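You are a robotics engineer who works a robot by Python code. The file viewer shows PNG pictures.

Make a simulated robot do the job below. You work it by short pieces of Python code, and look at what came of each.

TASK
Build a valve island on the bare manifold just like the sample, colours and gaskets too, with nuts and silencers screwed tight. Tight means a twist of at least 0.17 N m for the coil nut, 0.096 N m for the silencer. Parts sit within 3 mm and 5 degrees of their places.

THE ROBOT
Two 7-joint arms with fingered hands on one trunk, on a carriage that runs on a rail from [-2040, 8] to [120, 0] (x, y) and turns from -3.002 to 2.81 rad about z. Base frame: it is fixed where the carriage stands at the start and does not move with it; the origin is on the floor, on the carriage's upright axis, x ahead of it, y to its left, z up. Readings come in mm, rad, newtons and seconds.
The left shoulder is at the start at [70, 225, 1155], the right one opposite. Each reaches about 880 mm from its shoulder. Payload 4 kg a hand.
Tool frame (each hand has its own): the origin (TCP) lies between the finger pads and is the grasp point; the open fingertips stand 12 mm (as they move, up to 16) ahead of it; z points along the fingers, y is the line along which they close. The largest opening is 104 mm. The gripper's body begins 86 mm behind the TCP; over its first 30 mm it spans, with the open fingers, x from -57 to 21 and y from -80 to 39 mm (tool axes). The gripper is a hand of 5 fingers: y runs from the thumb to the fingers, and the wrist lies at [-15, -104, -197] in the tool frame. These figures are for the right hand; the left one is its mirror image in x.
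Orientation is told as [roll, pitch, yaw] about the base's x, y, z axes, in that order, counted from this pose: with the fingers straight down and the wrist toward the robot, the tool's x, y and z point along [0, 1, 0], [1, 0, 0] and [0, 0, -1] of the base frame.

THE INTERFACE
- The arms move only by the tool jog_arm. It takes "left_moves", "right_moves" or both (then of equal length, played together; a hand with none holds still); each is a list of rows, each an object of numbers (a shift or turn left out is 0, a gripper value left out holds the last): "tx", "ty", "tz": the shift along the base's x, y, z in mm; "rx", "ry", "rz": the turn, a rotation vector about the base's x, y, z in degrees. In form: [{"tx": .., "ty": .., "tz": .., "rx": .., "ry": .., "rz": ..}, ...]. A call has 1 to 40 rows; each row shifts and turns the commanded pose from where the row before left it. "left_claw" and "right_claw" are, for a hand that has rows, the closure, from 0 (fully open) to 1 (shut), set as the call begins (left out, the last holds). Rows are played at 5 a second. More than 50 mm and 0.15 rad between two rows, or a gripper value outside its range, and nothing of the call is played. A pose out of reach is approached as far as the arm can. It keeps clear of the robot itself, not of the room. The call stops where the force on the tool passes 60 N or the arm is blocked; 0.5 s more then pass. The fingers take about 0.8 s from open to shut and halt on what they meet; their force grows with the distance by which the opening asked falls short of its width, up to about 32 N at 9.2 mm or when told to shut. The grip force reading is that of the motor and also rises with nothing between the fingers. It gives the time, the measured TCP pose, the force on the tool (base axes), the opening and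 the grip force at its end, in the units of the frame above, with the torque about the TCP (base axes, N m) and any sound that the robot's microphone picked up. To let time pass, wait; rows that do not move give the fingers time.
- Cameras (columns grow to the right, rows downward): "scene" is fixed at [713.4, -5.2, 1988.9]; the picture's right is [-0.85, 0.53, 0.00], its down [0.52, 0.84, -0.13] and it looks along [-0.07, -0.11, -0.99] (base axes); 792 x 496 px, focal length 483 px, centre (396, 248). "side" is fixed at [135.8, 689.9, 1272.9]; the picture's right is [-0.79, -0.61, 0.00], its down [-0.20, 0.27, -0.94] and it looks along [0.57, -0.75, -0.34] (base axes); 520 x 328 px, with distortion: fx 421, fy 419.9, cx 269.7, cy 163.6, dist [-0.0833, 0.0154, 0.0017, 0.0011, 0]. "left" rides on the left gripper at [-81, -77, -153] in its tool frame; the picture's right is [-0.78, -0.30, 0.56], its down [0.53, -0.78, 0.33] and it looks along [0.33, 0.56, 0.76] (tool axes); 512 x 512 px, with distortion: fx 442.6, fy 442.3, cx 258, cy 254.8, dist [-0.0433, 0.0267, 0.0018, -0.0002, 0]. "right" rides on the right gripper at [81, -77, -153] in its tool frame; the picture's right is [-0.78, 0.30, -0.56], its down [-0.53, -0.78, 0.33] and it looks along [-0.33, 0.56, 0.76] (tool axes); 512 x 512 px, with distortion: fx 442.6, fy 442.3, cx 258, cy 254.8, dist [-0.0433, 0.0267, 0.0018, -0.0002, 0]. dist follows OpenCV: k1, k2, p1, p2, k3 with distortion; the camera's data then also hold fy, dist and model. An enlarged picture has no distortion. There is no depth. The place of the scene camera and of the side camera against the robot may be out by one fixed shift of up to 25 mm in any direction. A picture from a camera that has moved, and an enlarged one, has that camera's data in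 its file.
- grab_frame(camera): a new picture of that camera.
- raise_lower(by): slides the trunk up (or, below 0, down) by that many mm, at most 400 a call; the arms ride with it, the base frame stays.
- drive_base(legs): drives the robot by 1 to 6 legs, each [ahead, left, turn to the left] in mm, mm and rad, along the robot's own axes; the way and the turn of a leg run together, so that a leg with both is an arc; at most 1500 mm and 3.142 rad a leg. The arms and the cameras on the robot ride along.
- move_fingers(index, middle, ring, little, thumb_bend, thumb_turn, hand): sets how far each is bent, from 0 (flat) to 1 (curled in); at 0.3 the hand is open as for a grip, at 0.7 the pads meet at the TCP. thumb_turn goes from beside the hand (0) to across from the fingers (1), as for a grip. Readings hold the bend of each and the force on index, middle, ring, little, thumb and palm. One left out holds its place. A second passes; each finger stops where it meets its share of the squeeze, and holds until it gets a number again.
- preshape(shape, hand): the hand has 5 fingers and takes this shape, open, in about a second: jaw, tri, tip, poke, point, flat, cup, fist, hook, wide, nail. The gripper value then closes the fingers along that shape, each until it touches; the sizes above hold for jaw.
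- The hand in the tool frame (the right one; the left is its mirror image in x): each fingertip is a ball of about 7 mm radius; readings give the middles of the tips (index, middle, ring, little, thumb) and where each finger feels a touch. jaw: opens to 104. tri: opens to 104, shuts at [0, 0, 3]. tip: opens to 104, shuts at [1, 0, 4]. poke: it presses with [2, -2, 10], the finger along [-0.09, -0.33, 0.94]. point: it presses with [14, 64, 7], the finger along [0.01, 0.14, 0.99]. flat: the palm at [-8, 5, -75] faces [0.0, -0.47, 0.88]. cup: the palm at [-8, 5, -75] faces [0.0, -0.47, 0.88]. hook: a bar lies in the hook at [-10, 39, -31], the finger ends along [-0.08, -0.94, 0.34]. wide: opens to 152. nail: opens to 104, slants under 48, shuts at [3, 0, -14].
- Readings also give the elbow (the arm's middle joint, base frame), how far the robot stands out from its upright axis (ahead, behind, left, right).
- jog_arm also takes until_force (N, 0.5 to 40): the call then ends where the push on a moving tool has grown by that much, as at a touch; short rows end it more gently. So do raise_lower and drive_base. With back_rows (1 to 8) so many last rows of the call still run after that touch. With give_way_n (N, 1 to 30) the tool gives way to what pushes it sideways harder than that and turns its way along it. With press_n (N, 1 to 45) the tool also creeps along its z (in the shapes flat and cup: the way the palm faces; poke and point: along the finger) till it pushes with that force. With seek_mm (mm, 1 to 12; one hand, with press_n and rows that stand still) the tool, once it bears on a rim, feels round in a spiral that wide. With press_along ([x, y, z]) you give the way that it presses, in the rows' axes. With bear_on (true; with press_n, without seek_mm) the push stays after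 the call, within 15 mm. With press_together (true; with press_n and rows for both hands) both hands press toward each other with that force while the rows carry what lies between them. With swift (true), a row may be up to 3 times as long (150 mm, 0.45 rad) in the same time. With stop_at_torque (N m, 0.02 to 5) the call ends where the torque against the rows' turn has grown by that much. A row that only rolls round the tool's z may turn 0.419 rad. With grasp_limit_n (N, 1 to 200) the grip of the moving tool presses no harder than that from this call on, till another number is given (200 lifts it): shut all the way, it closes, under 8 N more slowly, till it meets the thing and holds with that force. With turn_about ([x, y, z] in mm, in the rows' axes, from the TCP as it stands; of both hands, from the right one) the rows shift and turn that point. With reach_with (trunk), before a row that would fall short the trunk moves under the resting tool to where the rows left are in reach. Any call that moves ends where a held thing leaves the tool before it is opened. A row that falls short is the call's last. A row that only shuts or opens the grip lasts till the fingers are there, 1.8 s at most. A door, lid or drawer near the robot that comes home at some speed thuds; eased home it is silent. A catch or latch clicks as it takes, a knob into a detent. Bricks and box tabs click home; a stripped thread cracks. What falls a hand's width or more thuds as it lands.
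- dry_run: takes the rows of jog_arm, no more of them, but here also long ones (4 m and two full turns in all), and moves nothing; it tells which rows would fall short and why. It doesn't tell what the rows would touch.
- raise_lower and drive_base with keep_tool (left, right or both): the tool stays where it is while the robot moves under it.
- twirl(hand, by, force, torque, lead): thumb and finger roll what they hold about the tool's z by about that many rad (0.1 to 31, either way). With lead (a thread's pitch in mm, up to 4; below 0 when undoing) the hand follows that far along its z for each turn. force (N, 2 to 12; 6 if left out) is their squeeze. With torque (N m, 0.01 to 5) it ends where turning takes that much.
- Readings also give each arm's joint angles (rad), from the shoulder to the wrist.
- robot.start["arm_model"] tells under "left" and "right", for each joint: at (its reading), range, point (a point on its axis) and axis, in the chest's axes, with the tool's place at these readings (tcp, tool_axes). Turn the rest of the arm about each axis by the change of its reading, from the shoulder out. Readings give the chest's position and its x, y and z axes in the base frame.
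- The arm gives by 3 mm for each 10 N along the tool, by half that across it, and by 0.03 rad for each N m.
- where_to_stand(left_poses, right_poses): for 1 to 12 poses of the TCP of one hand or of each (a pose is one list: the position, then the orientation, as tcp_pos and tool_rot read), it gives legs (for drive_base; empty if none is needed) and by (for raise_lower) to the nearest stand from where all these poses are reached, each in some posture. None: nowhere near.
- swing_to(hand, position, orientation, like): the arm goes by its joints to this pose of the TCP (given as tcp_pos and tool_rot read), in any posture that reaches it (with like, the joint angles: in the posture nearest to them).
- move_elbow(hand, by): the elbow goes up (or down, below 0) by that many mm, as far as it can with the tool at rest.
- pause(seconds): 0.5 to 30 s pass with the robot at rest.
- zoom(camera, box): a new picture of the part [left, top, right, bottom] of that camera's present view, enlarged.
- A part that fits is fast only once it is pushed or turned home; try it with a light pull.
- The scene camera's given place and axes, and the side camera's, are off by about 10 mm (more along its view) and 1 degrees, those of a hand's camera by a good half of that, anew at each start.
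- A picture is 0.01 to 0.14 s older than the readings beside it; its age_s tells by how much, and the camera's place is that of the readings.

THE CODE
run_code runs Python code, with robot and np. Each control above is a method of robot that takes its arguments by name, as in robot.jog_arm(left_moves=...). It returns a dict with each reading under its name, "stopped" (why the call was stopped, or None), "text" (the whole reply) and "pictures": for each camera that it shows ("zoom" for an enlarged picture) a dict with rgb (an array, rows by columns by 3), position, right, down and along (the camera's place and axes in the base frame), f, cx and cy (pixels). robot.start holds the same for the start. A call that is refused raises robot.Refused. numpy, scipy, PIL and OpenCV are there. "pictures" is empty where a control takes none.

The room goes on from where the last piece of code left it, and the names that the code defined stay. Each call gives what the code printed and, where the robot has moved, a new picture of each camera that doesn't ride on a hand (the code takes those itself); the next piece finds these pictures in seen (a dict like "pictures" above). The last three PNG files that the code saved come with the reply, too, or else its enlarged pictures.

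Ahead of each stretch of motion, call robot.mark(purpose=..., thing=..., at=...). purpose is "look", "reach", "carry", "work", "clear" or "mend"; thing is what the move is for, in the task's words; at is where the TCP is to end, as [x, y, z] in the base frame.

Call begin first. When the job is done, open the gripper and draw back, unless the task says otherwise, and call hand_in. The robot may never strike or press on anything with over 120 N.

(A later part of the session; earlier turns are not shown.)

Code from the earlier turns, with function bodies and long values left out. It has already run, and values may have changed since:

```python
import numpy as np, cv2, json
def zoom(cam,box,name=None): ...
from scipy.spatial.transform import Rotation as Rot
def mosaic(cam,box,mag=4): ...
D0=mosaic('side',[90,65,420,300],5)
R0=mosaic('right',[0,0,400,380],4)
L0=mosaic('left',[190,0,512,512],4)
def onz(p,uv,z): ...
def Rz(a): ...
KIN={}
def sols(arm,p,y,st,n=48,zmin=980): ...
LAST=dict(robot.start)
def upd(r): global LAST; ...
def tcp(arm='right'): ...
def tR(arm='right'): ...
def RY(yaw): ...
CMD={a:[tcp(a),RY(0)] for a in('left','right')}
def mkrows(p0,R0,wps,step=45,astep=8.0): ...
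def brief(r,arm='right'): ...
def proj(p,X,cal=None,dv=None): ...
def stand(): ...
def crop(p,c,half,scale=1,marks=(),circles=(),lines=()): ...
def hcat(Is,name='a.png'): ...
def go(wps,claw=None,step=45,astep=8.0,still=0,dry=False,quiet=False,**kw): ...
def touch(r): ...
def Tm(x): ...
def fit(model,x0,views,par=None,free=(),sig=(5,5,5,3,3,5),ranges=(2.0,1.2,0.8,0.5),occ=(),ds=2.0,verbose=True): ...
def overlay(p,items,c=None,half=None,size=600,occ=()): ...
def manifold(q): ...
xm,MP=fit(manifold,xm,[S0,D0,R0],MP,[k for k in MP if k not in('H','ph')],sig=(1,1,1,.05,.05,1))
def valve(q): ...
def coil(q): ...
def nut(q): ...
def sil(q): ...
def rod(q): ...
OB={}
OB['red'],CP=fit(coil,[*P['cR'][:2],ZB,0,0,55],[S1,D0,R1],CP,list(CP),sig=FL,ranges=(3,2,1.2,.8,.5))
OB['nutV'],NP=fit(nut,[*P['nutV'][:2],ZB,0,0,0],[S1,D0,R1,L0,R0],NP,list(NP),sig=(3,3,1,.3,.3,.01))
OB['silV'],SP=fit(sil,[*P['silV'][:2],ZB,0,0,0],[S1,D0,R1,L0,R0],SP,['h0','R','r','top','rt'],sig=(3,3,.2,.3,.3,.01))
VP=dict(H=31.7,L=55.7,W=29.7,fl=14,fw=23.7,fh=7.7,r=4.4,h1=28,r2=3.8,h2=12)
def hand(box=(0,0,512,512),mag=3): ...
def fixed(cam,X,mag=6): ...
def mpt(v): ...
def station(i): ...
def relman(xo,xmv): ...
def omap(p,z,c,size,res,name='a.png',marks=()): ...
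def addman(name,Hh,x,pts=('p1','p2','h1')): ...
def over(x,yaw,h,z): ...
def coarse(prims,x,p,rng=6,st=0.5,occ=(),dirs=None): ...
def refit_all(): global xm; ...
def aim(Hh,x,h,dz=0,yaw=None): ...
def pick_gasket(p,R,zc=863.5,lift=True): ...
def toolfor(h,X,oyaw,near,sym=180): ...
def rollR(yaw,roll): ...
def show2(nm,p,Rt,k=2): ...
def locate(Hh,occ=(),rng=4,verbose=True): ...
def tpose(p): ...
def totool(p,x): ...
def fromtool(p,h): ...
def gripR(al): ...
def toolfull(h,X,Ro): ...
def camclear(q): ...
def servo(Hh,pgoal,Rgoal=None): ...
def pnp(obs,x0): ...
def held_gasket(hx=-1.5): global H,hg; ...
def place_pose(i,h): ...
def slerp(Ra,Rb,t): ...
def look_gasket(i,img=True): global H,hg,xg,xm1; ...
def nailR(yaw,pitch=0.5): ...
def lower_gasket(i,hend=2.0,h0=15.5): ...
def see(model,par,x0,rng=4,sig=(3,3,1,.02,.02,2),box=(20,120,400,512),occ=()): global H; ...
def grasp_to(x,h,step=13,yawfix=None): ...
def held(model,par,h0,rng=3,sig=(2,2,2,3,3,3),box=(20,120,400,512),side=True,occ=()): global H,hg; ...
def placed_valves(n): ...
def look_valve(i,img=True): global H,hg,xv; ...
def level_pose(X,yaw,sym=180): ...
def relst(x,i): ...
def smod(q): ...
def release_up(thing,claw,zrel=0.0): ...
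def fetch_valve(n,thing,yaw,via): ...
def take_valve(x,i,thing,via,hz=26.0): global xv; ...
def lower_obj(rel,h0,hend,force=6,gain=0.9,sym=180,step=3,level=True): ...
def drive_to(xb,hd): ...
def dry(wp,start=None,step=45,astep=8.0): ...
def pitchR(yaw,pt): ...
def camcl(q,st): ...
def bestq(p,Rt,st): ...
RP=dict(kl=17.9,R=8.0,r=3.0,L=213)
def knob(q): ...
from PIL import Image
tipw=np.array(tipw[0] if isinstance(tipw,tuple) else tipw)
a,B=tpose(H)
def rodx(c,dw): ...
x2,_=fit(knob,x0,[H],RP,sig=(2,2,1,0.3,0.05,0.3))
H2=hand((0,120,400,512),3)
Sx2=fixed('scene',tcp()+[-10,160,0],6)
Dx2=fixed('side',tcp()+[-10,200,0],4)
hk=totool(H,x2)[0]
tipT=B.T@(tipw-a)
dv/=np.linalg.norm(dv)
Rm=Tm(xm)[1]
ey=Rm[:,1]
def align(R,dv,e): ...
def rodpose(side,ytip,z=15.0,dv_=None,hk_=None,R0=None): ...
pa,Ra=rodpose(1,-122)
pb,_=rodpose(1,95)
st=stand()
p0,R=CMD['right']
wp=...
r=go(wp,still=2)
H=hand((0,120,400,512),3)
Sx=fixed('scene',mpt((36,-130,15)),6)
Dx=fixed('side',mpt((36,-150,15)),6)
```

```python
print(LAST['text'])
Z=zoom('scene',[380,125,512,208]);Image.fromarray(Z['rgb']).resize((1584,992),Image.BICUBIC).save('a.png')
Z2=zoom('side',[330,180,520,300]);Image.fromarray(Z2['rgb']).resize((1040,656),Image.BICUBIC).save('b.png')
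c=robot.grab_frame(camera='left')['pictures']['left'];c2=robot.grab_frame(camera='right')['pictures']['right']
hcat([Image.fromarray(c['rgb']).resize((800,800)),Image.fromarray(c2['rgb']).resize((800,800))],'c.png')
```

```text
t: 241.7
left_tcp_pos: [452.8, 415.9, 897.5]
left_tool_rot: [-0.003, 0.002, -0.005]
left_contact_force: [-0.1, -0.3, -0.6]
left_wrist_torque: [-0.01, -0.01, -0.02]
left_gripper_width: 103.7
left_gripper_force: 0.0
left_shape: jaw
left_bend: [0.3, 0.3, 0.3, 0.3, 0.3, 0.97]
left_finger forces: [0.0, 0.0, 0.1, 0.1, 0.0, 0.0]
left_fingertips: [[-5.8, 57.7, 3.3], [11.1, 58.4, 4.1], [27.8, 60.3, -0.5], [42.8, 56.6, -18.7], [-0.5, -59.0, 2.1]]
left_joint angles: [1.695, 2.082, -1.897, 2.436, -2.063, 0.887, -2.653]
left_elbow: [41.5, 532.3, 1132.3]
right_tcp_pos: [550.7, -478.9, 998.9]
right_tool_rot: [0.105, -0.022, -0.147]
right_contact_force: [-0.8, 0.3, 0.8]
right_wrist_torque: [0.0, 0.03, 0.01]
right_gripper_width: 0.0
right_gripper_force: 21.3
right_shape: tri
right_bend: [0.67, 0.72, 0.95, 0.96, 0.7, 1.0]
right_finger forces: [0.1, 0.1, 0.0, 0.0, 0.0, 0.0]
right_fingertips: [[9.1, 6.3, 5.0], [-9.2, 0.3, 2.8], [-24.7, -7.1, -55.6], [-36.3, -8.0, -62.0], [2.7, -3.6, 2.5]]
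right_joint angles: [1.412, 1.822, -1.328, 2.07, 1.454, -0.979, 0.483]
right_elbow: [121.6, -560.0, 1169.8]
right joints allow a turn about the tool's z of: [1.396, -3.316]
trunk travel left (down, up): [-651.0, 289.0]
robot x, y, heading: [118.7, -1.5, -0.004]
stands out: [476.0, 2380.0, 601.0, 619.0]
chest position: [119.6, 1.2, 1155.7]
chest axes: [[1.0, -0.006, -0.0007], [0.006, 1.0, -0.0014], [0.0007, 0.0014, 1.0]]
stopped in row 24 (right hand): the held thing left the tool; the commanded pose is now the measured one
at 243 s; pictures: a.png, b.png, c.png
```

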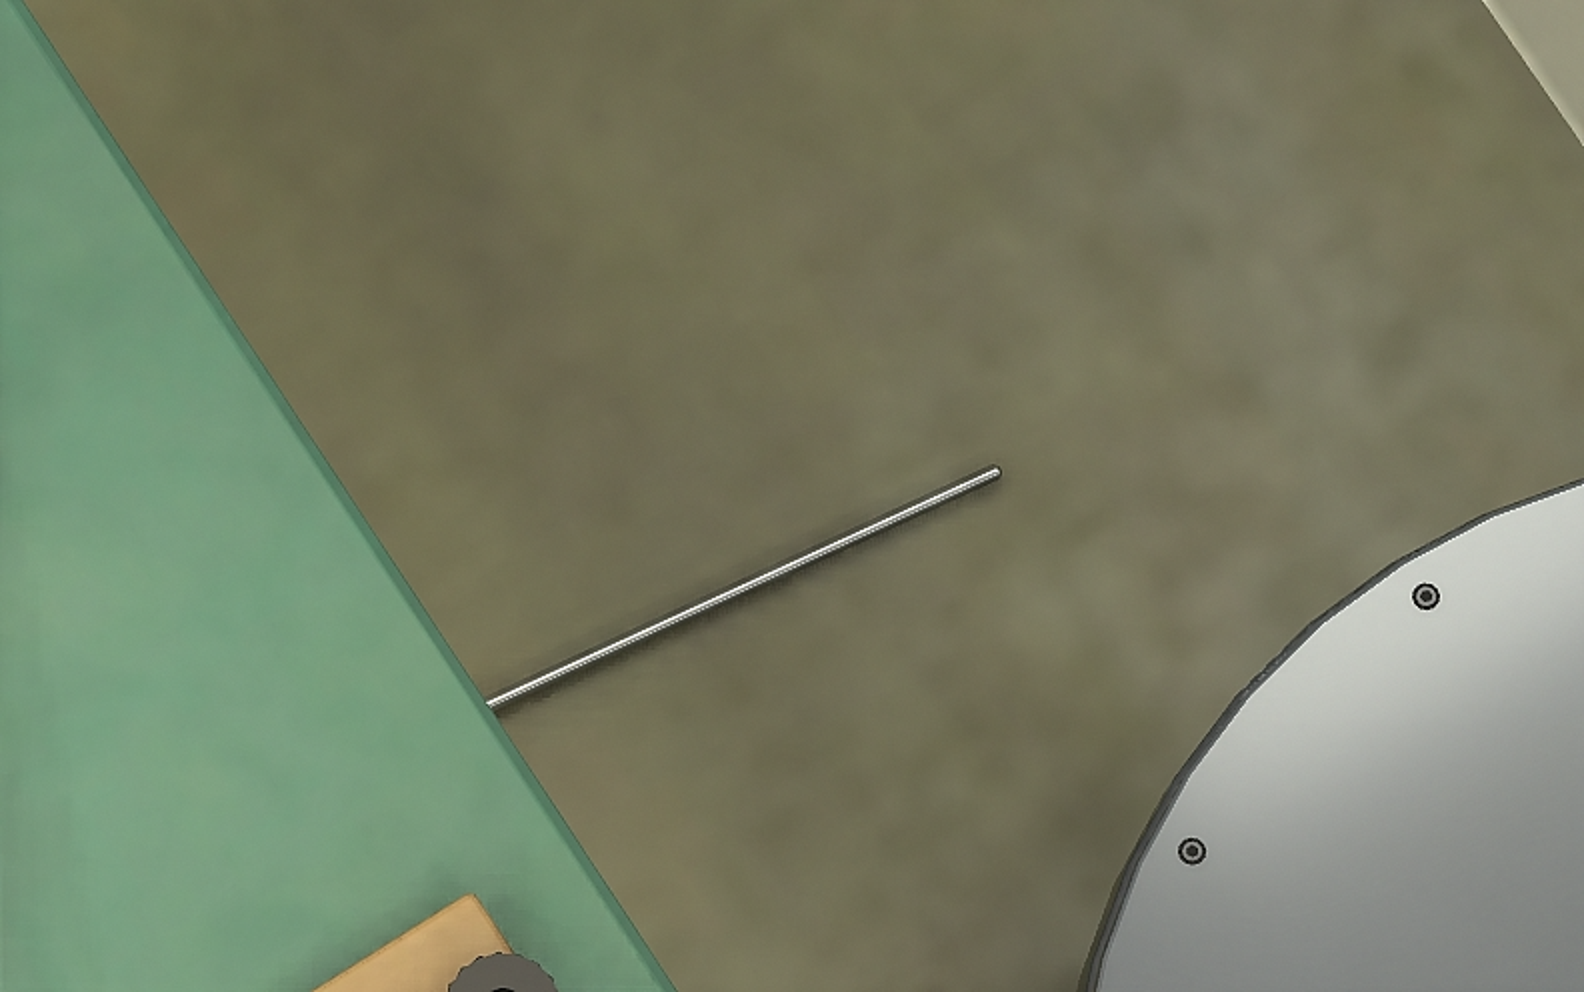

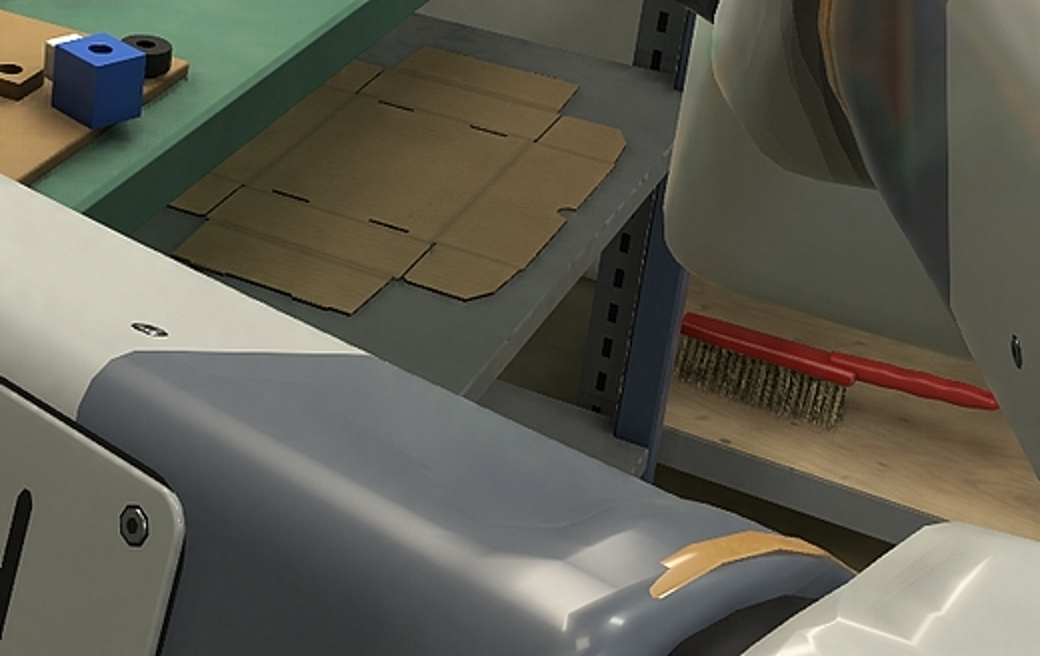

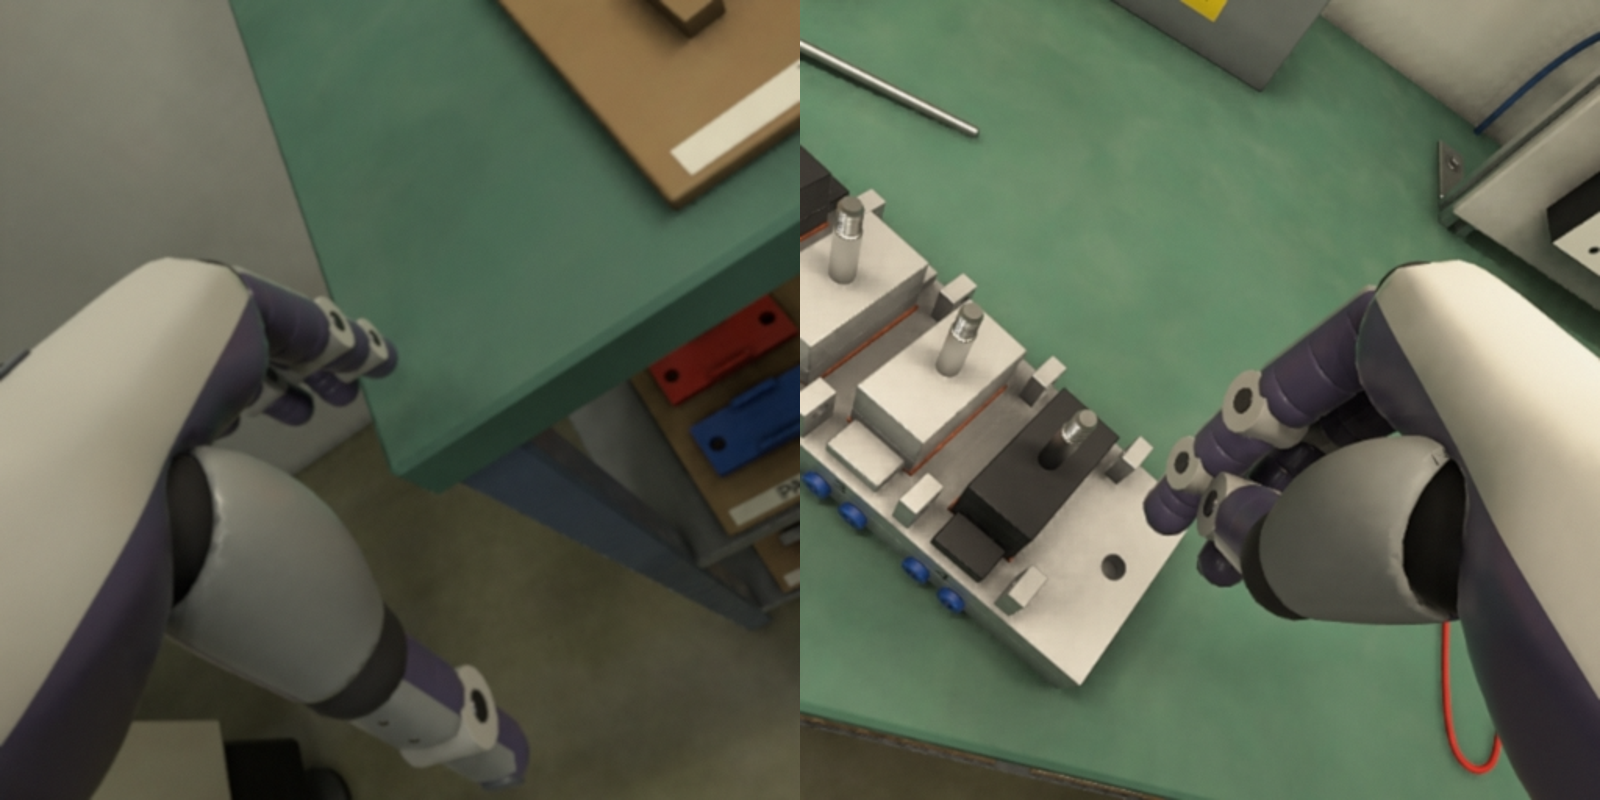

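```python
Zs=dict(Z);Zs['cam']='scene';Zs['cx']-=0.5;Zs['cy']-=0.5
t1=onz(Zs,(998/2,471/2),3);t2=onz(Zs,(490/2,706/2),7.5);print(t1,t2,np.linalg.norm(t1-t2))
H=hand((0,0,400,512),3)
xh,_=fit(manifold,coarse(manifold(MP),xm,H,4),[H],MP,sig=(3,3,3,.1,.1,.5));print(xh-xm)
S1n=mosaic('scene',[250,60,580,480],4) if 'mosaic' in globals() else None
S1n['cam']='scene'
xs,_=fit(manifold,xm,[S1n],MP,sig=(3,3,.1,.1,.1,.5));print(xs-xm)
items=[(coil(CP),OB[k]) for k in('red','b1','b2','green')]+[(nut(NP),OB[k]) for k in('nutV','nutG','nutM','nutE')]+[(sil(SP),OB[k]) for k in('silV','silE')]+[(rod(RP),OB['rod1'])]+[(valve(VP),np.r_[mpt((0,(1.5-i)*50,3)),0,0,xm[5]]) for i in range(4)]
overlay(S1n,items,size=1500).save('a.png')
```

```text
[ 136.06 -363.8     3.  ] [ 336.21 -389.13    7.5 ] 201.79671002666228
fit [ 612.29 -381.12  889.16    0.03   -0.07  -22.62] sd [0.04 0.02 0.1  0.06 0.07 0.02] n [552] inl 0.87 {}
[ 0.35 -0.7   0.24  0.03 -0.   -0.01]
fit [ 611.93 -380.39  888.91    0.06    0.01  -22.6 ] sd [0.03 0.05 0.1  0.06 0.15 0.02] n [1119] inl 0.90 {}
[-0.01  0.03 -0.01  0.06  0.07  0.02]
at 243 s; pictures: a.png
```

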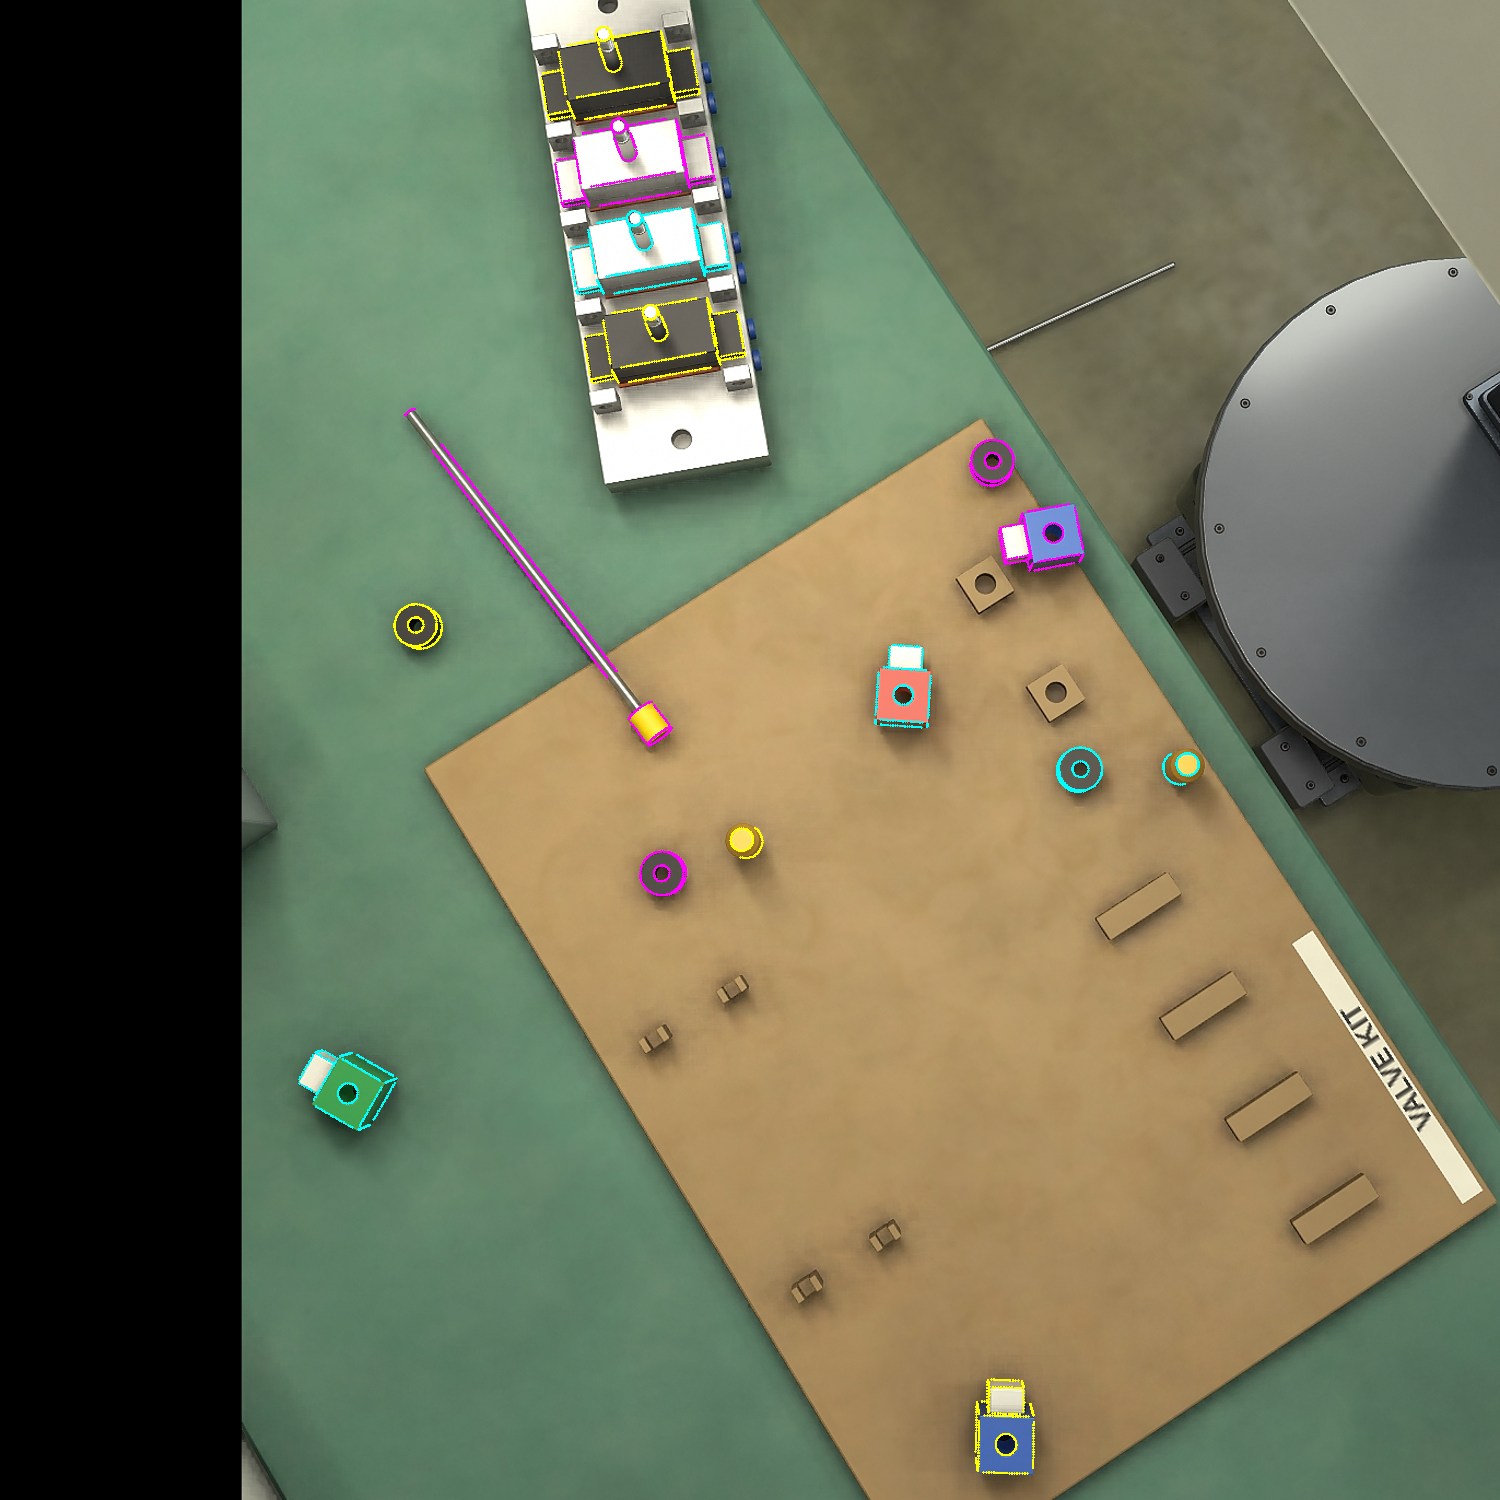

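```python
c=robot.grab_frame(camera='left')['pictures']['left']
hcat([Image.fromarray(c['rgb']).resize((900,900),Image.BICUBIC),Image.fromarray(np.array(L0['rgb'])).resize((900,900),Image.BICUBIC)],'a.png')
hcat([Image.fromarray(np.array(R0['rgb'])).resize((900,900),Image.BICUBIC)],'b.png')
print(np.array(D0['rgb']).shape)
Image.fromarray(np.array(D0['rgb'])).resize((1560,984),Image.BICUBIC).save('c.png')
print(c['position'],L0['position'],R0['position'])
```

```text
(1171, 1647, 3)
[ 373.6  334.7 1053.4] [ 557.5  -37.1 1344.2] [ 330.2 -253.  1352.8]
at 243 s; pictures: a.png, b.png, c.png
```

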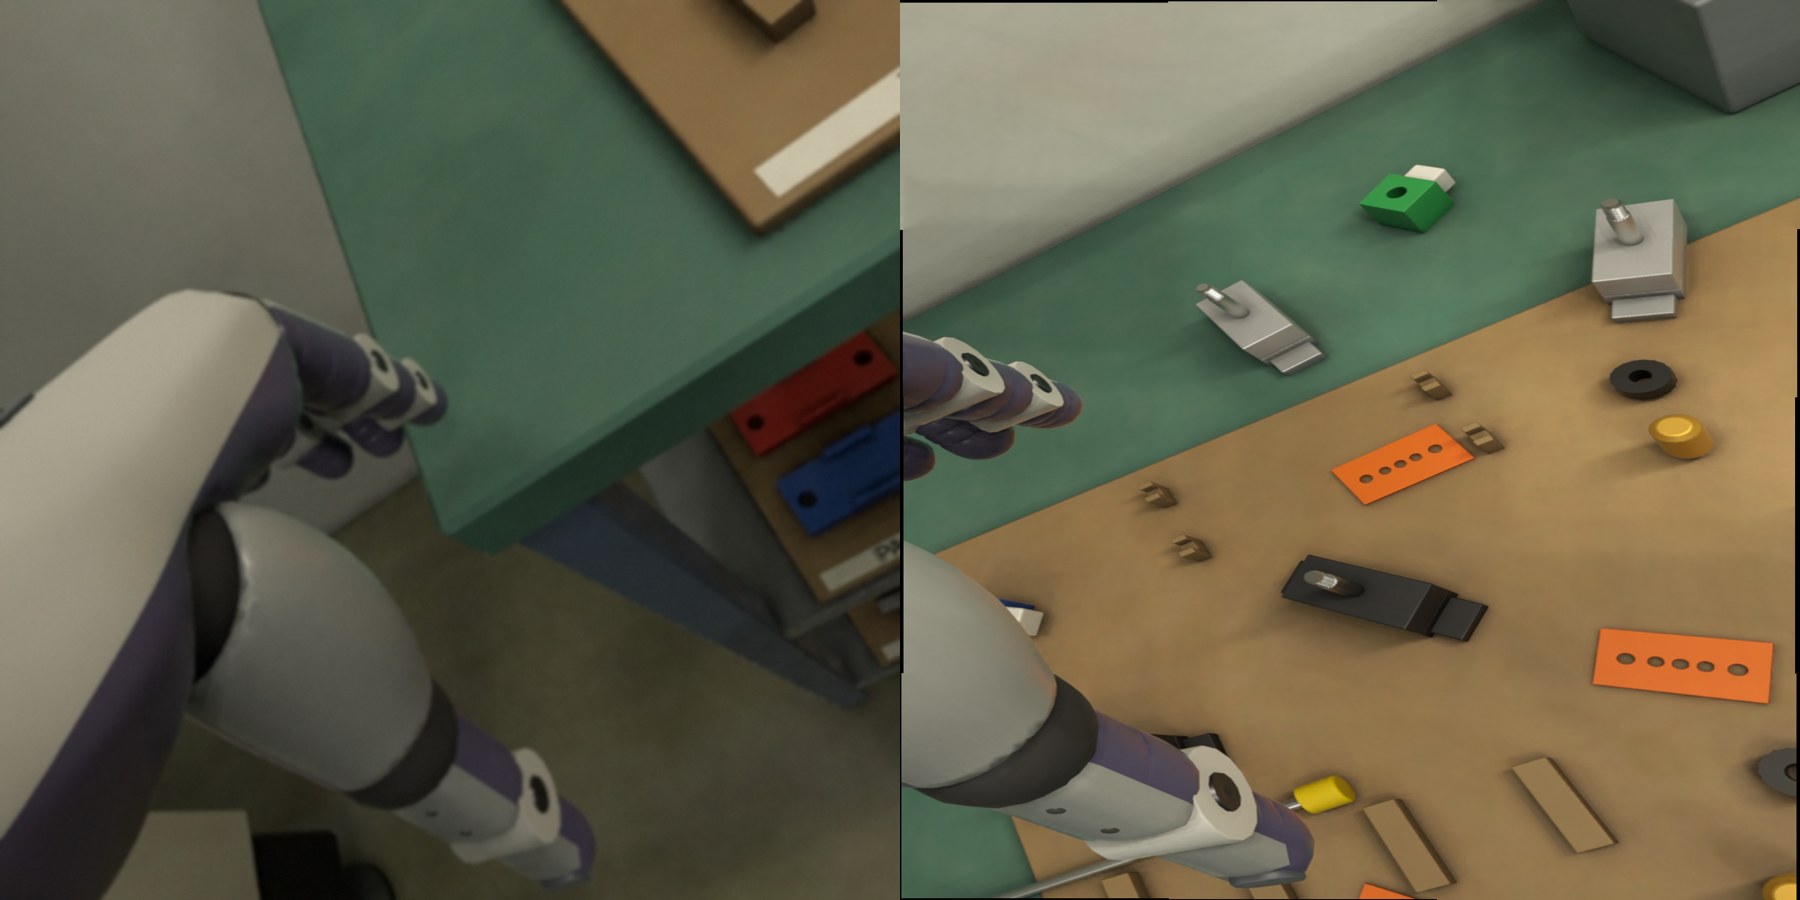

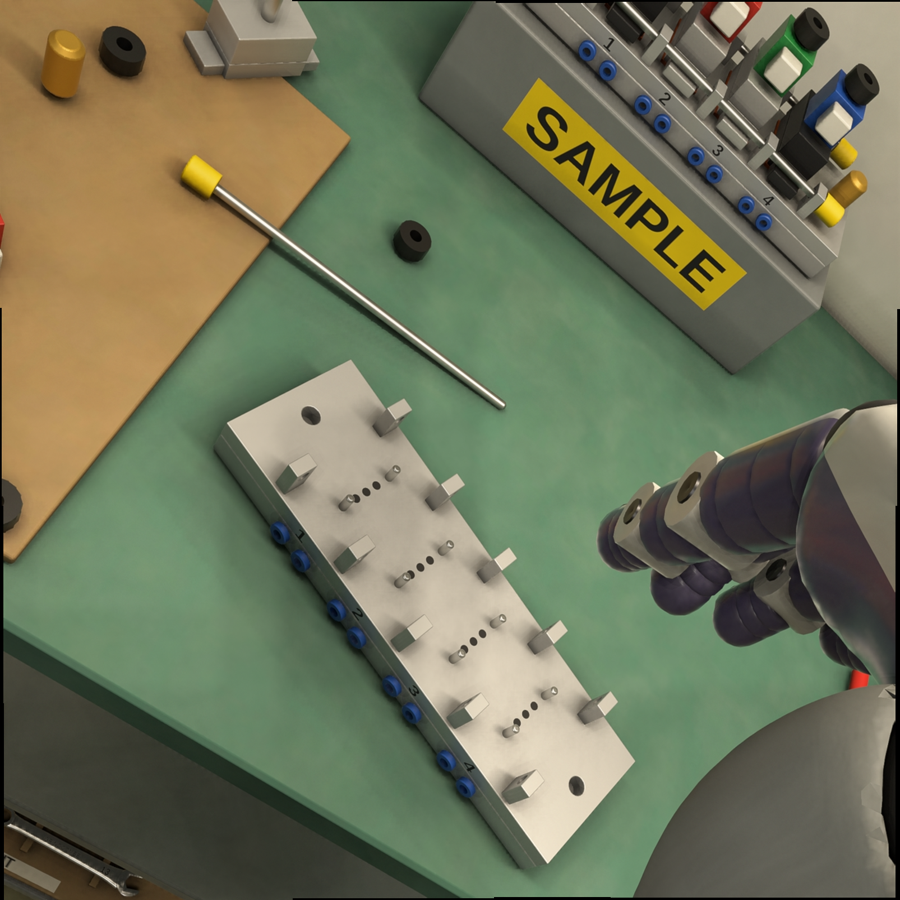

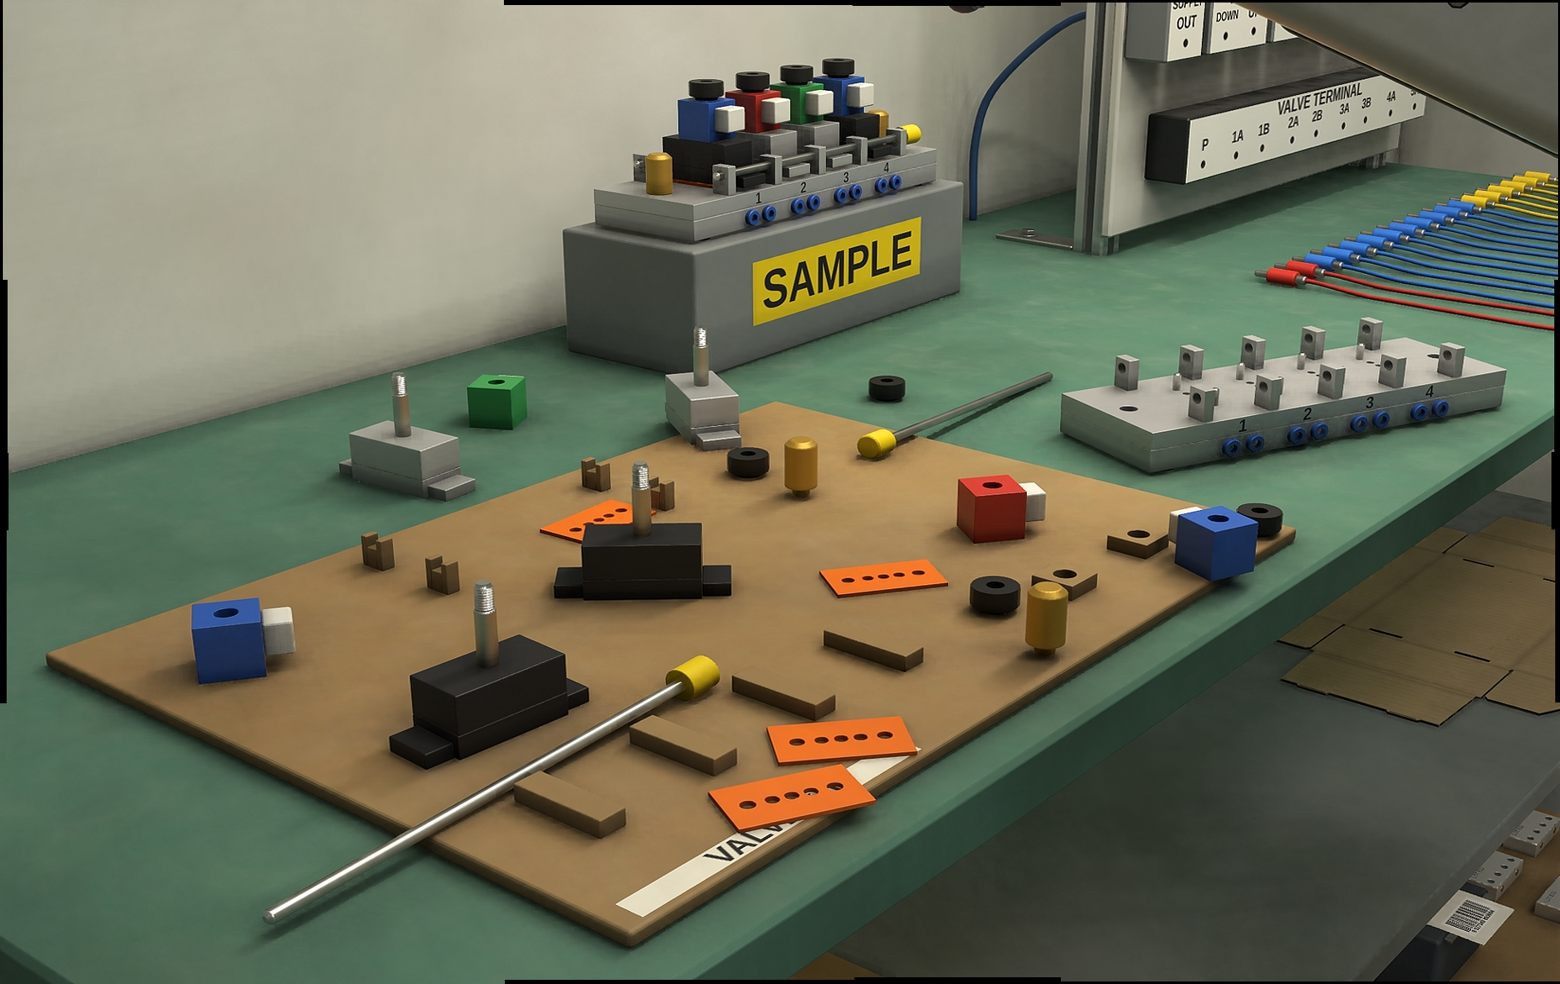

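```python
c['cam']='left'
def rawray(p,uv):
    K=np.array([[442.6,0,258],[0,442.3,254.8],[0,0,1]]);n=cv2.undistortPoints(np.array([[uv]],float),K,np.array([-0.0433,0.0267,0.0018,-0.0002,0]))[0,0]
    d=np.array(p['right'])*n[0]+np.array(p['down'])*n[1]+np.array(p['along']);return np.array(p['position']),d
for nm,uv in(('wheel',(390,890)),('black',(335,835)),('white',(247,813)),('leg',(860,700)),('wallfloor',(400,490))):
    t,d=rawray(c,np.array(uv)*512/900);print(nm,[ (t+d*(z-t[2])/d[2]).round() for z in(0,300,600)])
dfl=(t2-t1)*[1,1,0];dfl/=np.linalg.norm(dfl);gp=t1+dfl*130;gp[2]=12;yawF=np.degrees(np.arctan2(-dfl[1],-dfl[0]))-90;print(gp,yawF)
print(robot.where_to_stand(right_poses=[[*gp,0,0,np.radians(yawF)],[*(gp+[0,0,150]),0,0,np.radians(yawF)]])['text'])
for bx in(-250,-150,-50):
  for hd in(0,-0.3):
    for cz in(520,600):
        st=(bx,hd,cz)
        s=[o for o in sols('right',gp,yawF,st,n=36,zmin=150) if o[1][5]<0 and o[1][2]<0.9 and o[1][0]>-0.5]
        if s:
            o=max(s,key=lambda o:o[0]);print(st,'%.2f'%o[0],o[1],(Rz(hd)@o[2]+[bx,0,cz]).round())
        else: print(st,'none')
print(KIN['right']['rg'])
```

```text
wheel [array([ 535., 1151.,    0.]), array([489., 919., 300.]), array([443., 686., 600.])]
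black [array([ 644., 1234.,    0.]), array([567., 978., 300.]), array([490., 722., 600.])]
white [array([ 746., 1419.,    0.]), array([ 640., 1110.,  300.]), array([534., 801., 600.])]
leg [array([506., 422.,   0.]), array([469., 397., 300.]), array([431., 372., 600.])]
wallfloor [array([1137.,  922.,    0.]), array([920., 755., 300.]), array([702., 587., 600.])]
[ 265.03 -380.12   12.  ] 82.78830113296024
legs: []
by: -500.0
(-250, 0, 520) 0.85 [ 0.69  0.86 -1.    0.96  1.91 -1.15 -1.73] [ -23. -472.  346.]
(-250, 0, 600) 0.49 [ 0.58  0.43 -0.01  0.52  1.03 -1.41 -2.03] [   5. -367.  352.]
(-250, -0.3, 520) 0.41 [ 0.86  0.2  -0.31  0.45  1.01 -1.48 -1.92] [ -14. -374.  316.]
(-250, -0.3, 600) none
(-150, 0, 520) 0.96 [ 0.28  1.06 -0.72  1.39  1.85 -1.05 -1.63] [ -18. -516.  354.]
(-150, 0, 600) 0.96 [ 0.29  0.88 -0.73  1.1   1.81 -1.04 -1.81] [  -1. -478.  386.]
(-150, -0.3, 520) 0.90 [ 0.82  0.74 -1.26  1.15  1.87 -1.11 -1.65] [ -24. -499.  344.]
(-150, -0.3, 600) 0.77 [ 0.78  0.56 -1.3   0.8   1.95 -1.07 -1.89] [   5. -457.  392.]
(-50, 0, 520) 0.85 [-0.21  1.22 -0.45  1.66  1.89 -0.87 -1.66] [  11. -542.  395.]
(-50, 0, 600) 0.99 [-0.16  0.95 -0.41  1.4   1.73 -0.98 -1.79] [   6. -497.  396.]
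(-50, -0.3, 520) 0.99 [ 0.59  0.98 -1.14  1.51  1.79 -1.02 -1.58] [ -15. -531.  354.]
(-50, -0.3, 600) 0.98 [ 0.59  0.84 -1.26  1.24  1.88 -0.93 -1.79] [  12. -506.  403.]
[[-1.15  2.97]
 [-0.4   2.57]
 [-2.57  2.57]
 [ 0.03  2.51]
 [-2.86  2.86]
 [-2.01  2.01]
 [-3.    3.  ]]
at 243 s; pictures: scene, side
```

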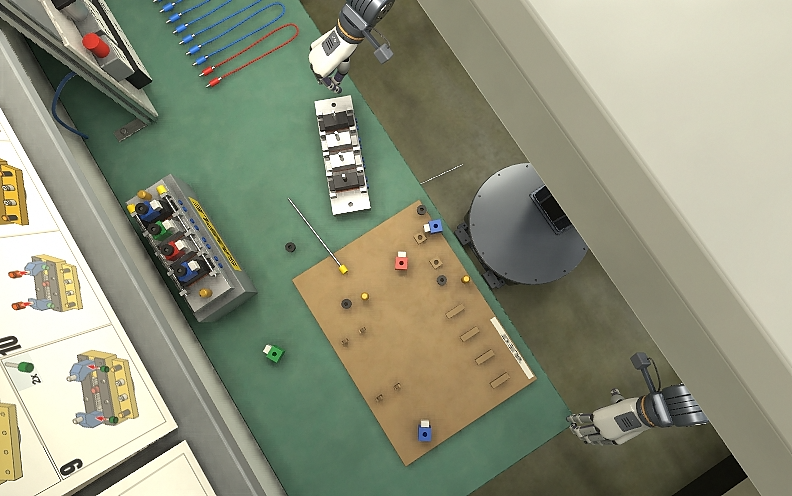

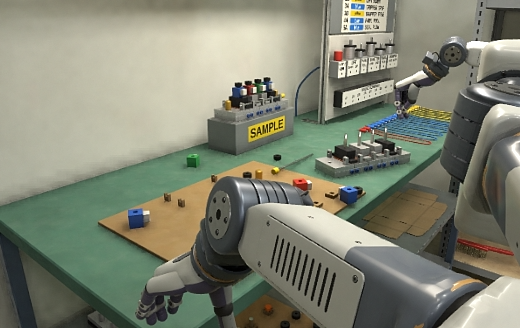

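```python
robot.mark(purpose='mend',thing='tie rod',at=[265,-380,60])
CMD['right']=[tcp(),tR()]
drive_to(-120,0.0);print(LAST['left_tcp_pos'],LAST['stands out'])
if LAST['stopped'] is None:
    for by in(-300,-270):
        r=upd(robot.raise_lower(by=by));print(r['stopped'],r['chest position'],r['left_tcp_pos'],r['right_tcp_pos'],r['right_contact_force'],r['left_contact_force'])
        if r['stopped']: break
CMD['right']=[tcp(),tR()]
p0,R=CMD['right']
wp=[(gp+[0,0,130],yawF),(gp+[0,0,45],yawF)]
print(dry(wp+[(gp,yawF)]))
```

```text
stand [-119.5    0.  1156.2] None
[ 316.62 -473.55  999.4 ] [ 317.3 -474.7 1001. ]
[210.0, 419.7, 899.6] [471.0, 2144.0, 600.0, 620.0]
None [-117.2, 1.6, 851.8] [210.3, 420.7, 599.9] [317.6, -474.6, 700.1] [0.0, 0.7, -0.5] [-0.8, -0.7, 0.2]
None [-117.8, 1.1, 587.9] [211.0, 419.9, 330.5] [318.9, -474.2, 430.2] [-0.6, 0.4, 0.0] [0.5, -0.4, 0.0]
(True, 'every row is in reach', 15)
at 253 s; pictures: scene, side
```

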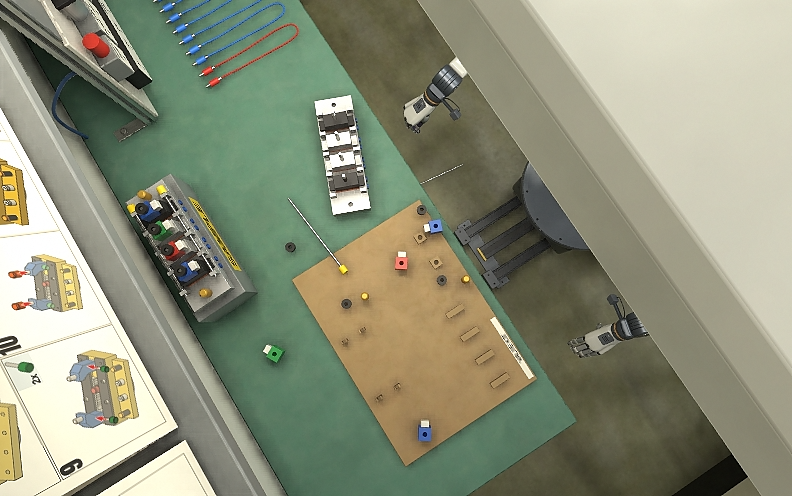

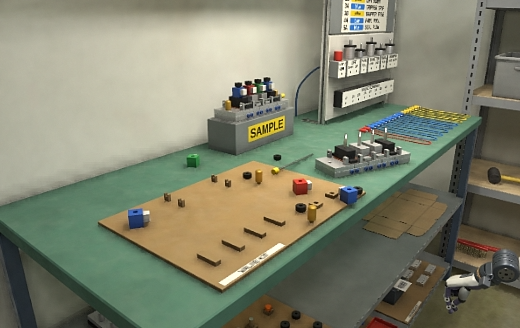

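```python
r=go([(gp+[0,0,130],yawF,40),(gp+[0,0,50],yawF,27)],claw=0.73,grasp_limit_n=200);touch(r)
H=hand((0,0,512,512),3);print(H['tp'],camclear(np.array(r['right_joint angles'])))
Sx=fixed('scene',gp,6)
Image.fromarray(H['rgb']).save('a.png');Image.fromarray(Sx['rgb']).save('b.png')
```

```text
t 256.8 stop: None | pos [263.4, -380.7, 61.7] rot [-0.11, 0.0, 82.62] F [0.4, 0.5, 0.5] T [0.01, 0.02, -0.02] w 29.8 g 0.0 ff [0.0, 0.1, 0.0, 0.0, 0.1, 0.1] q [1.0, 1.22, -1.89, 1.45, 2.47, -0.66, -1.95]
    ["right joints allow a turn about the tool's z of: [1.396, -2.443]"]
   tips [9.0, 21.3, 4.2] [-8.6, 21.0, 2.2] [-0.4, -21.3, 2.1] touch None
[ 262.27 -380.05   62.29] [108. 115. 128.]
at 257 s; pictures: scene, side, a.png, b.png
```

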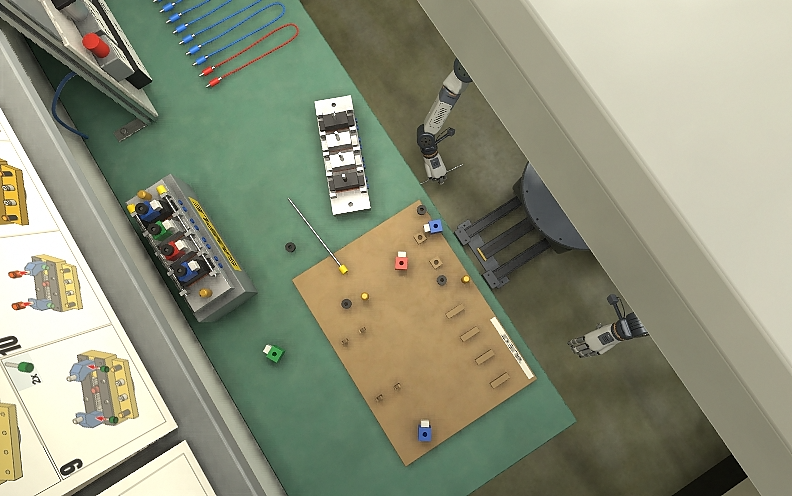

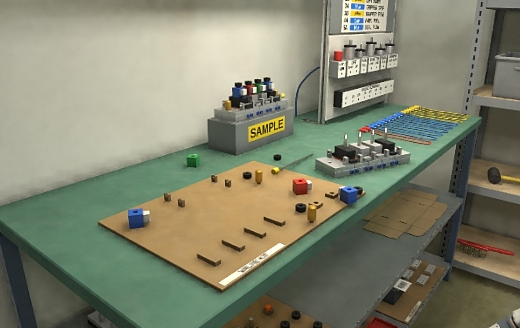

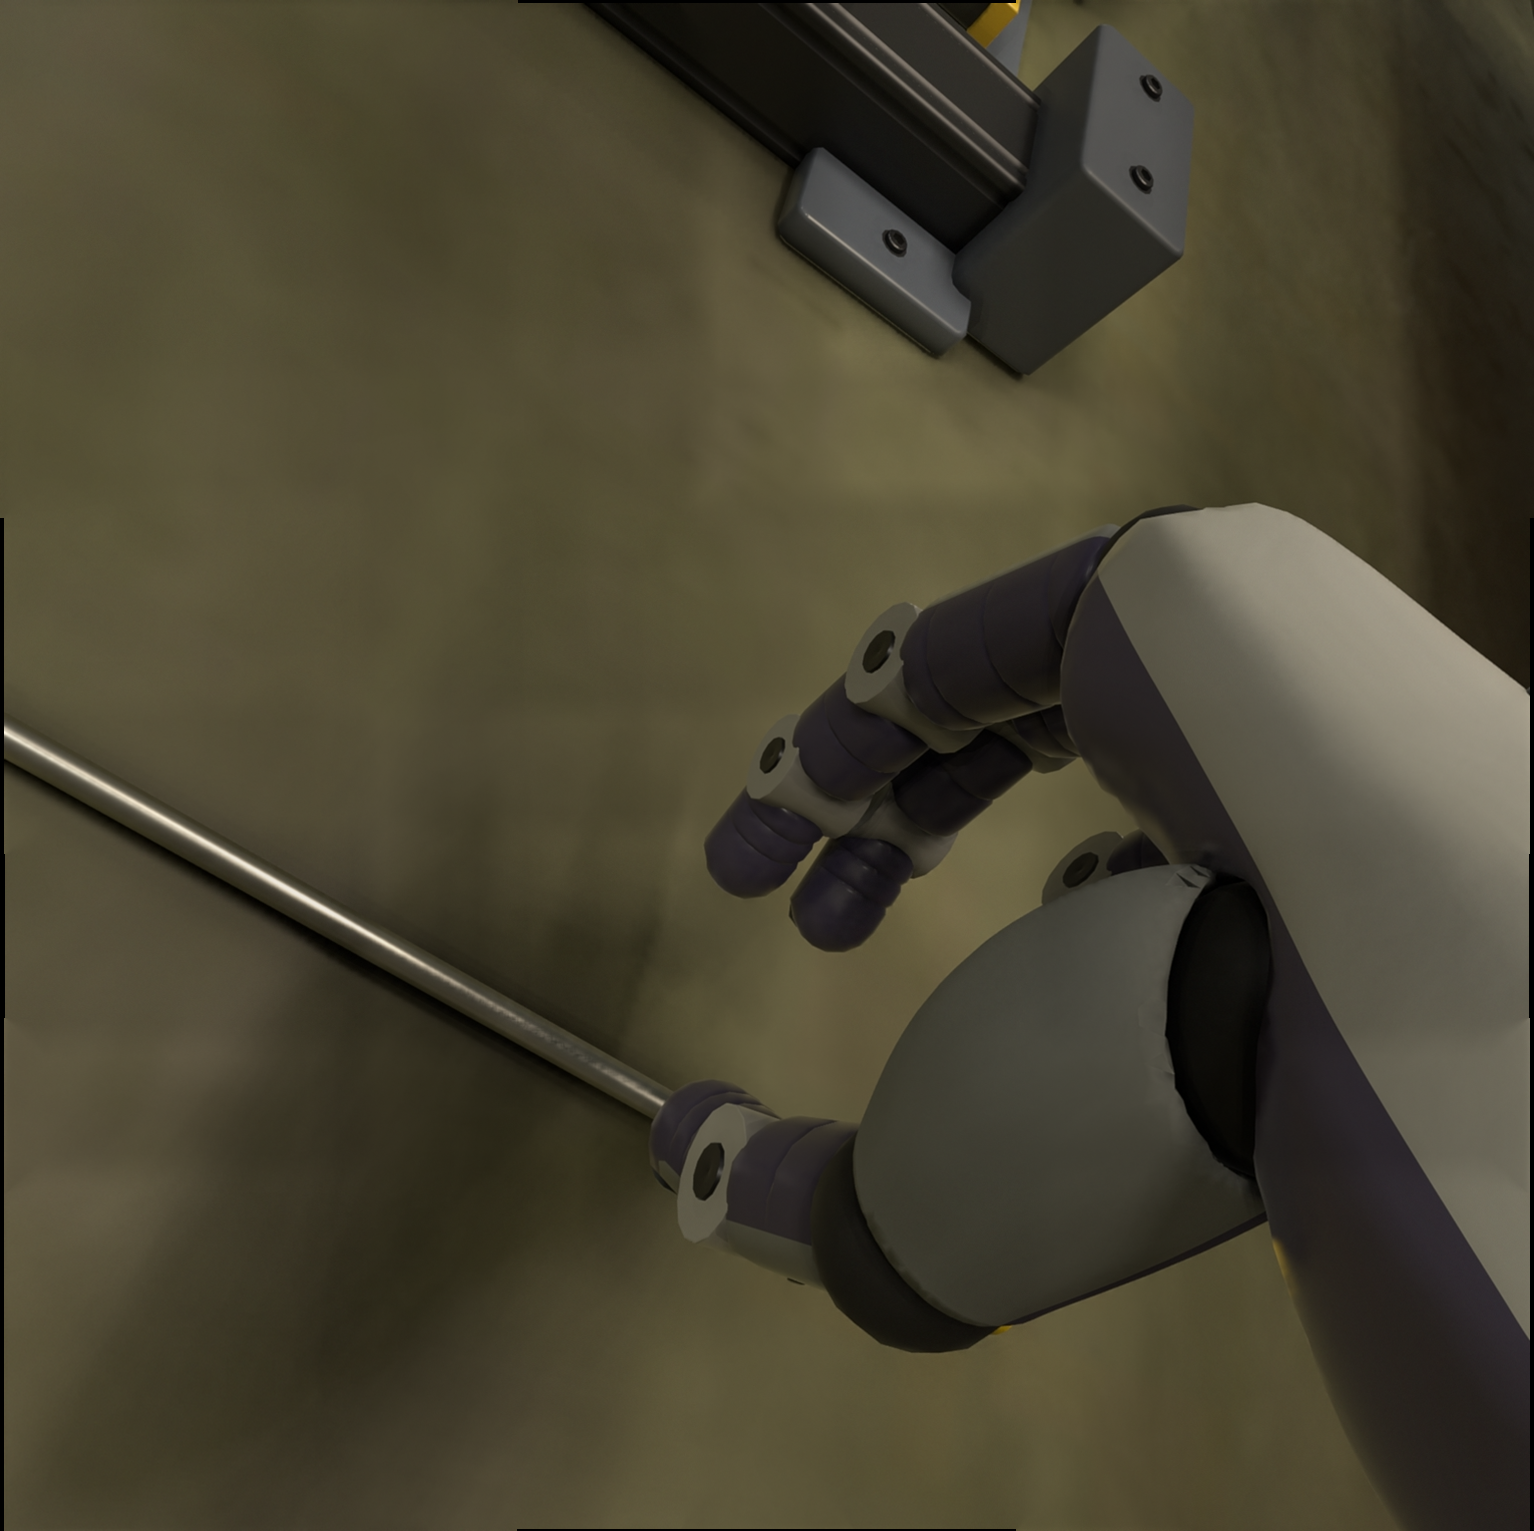

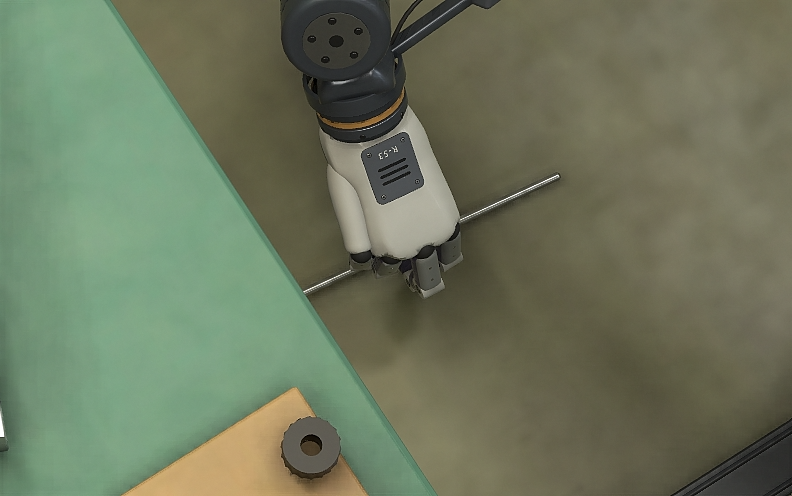

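```python
a,B=tpose(H)
for uv,z in(((4,742),3.4),((330,928),4.7),((655,1110),6),((1003,1329),1.5)):
    X=onz(H,uv,z);print(X,B.T@(X-a))
I=crop(H,(400,930),420,1,lines=[proj(H,np.array([t1,t2]))]);I.save('a.png')
print(proj(H,np.array([t1,t1+dfl*213+[0,0,4.8],t1+dfl*230+[0,0,5]])))
```

```text
[ 155.74 -369.15    3.4 ] [107.04  -3.12  58.88]
[ 210.98 -376.91    4.7 ] [51.26 -3.67 57.58]
[ 276.7  -385.51    6.  ] [-15.02  -3.69  56.28]
[ 369.71 -399.89    1.5 ] [-109.11   -5.93   60.76]
[[-116.88  653.34]
 [ 948.86 1250.39]
 [1009.63 1284.81]]
at 257 s; pictures: a.png
```

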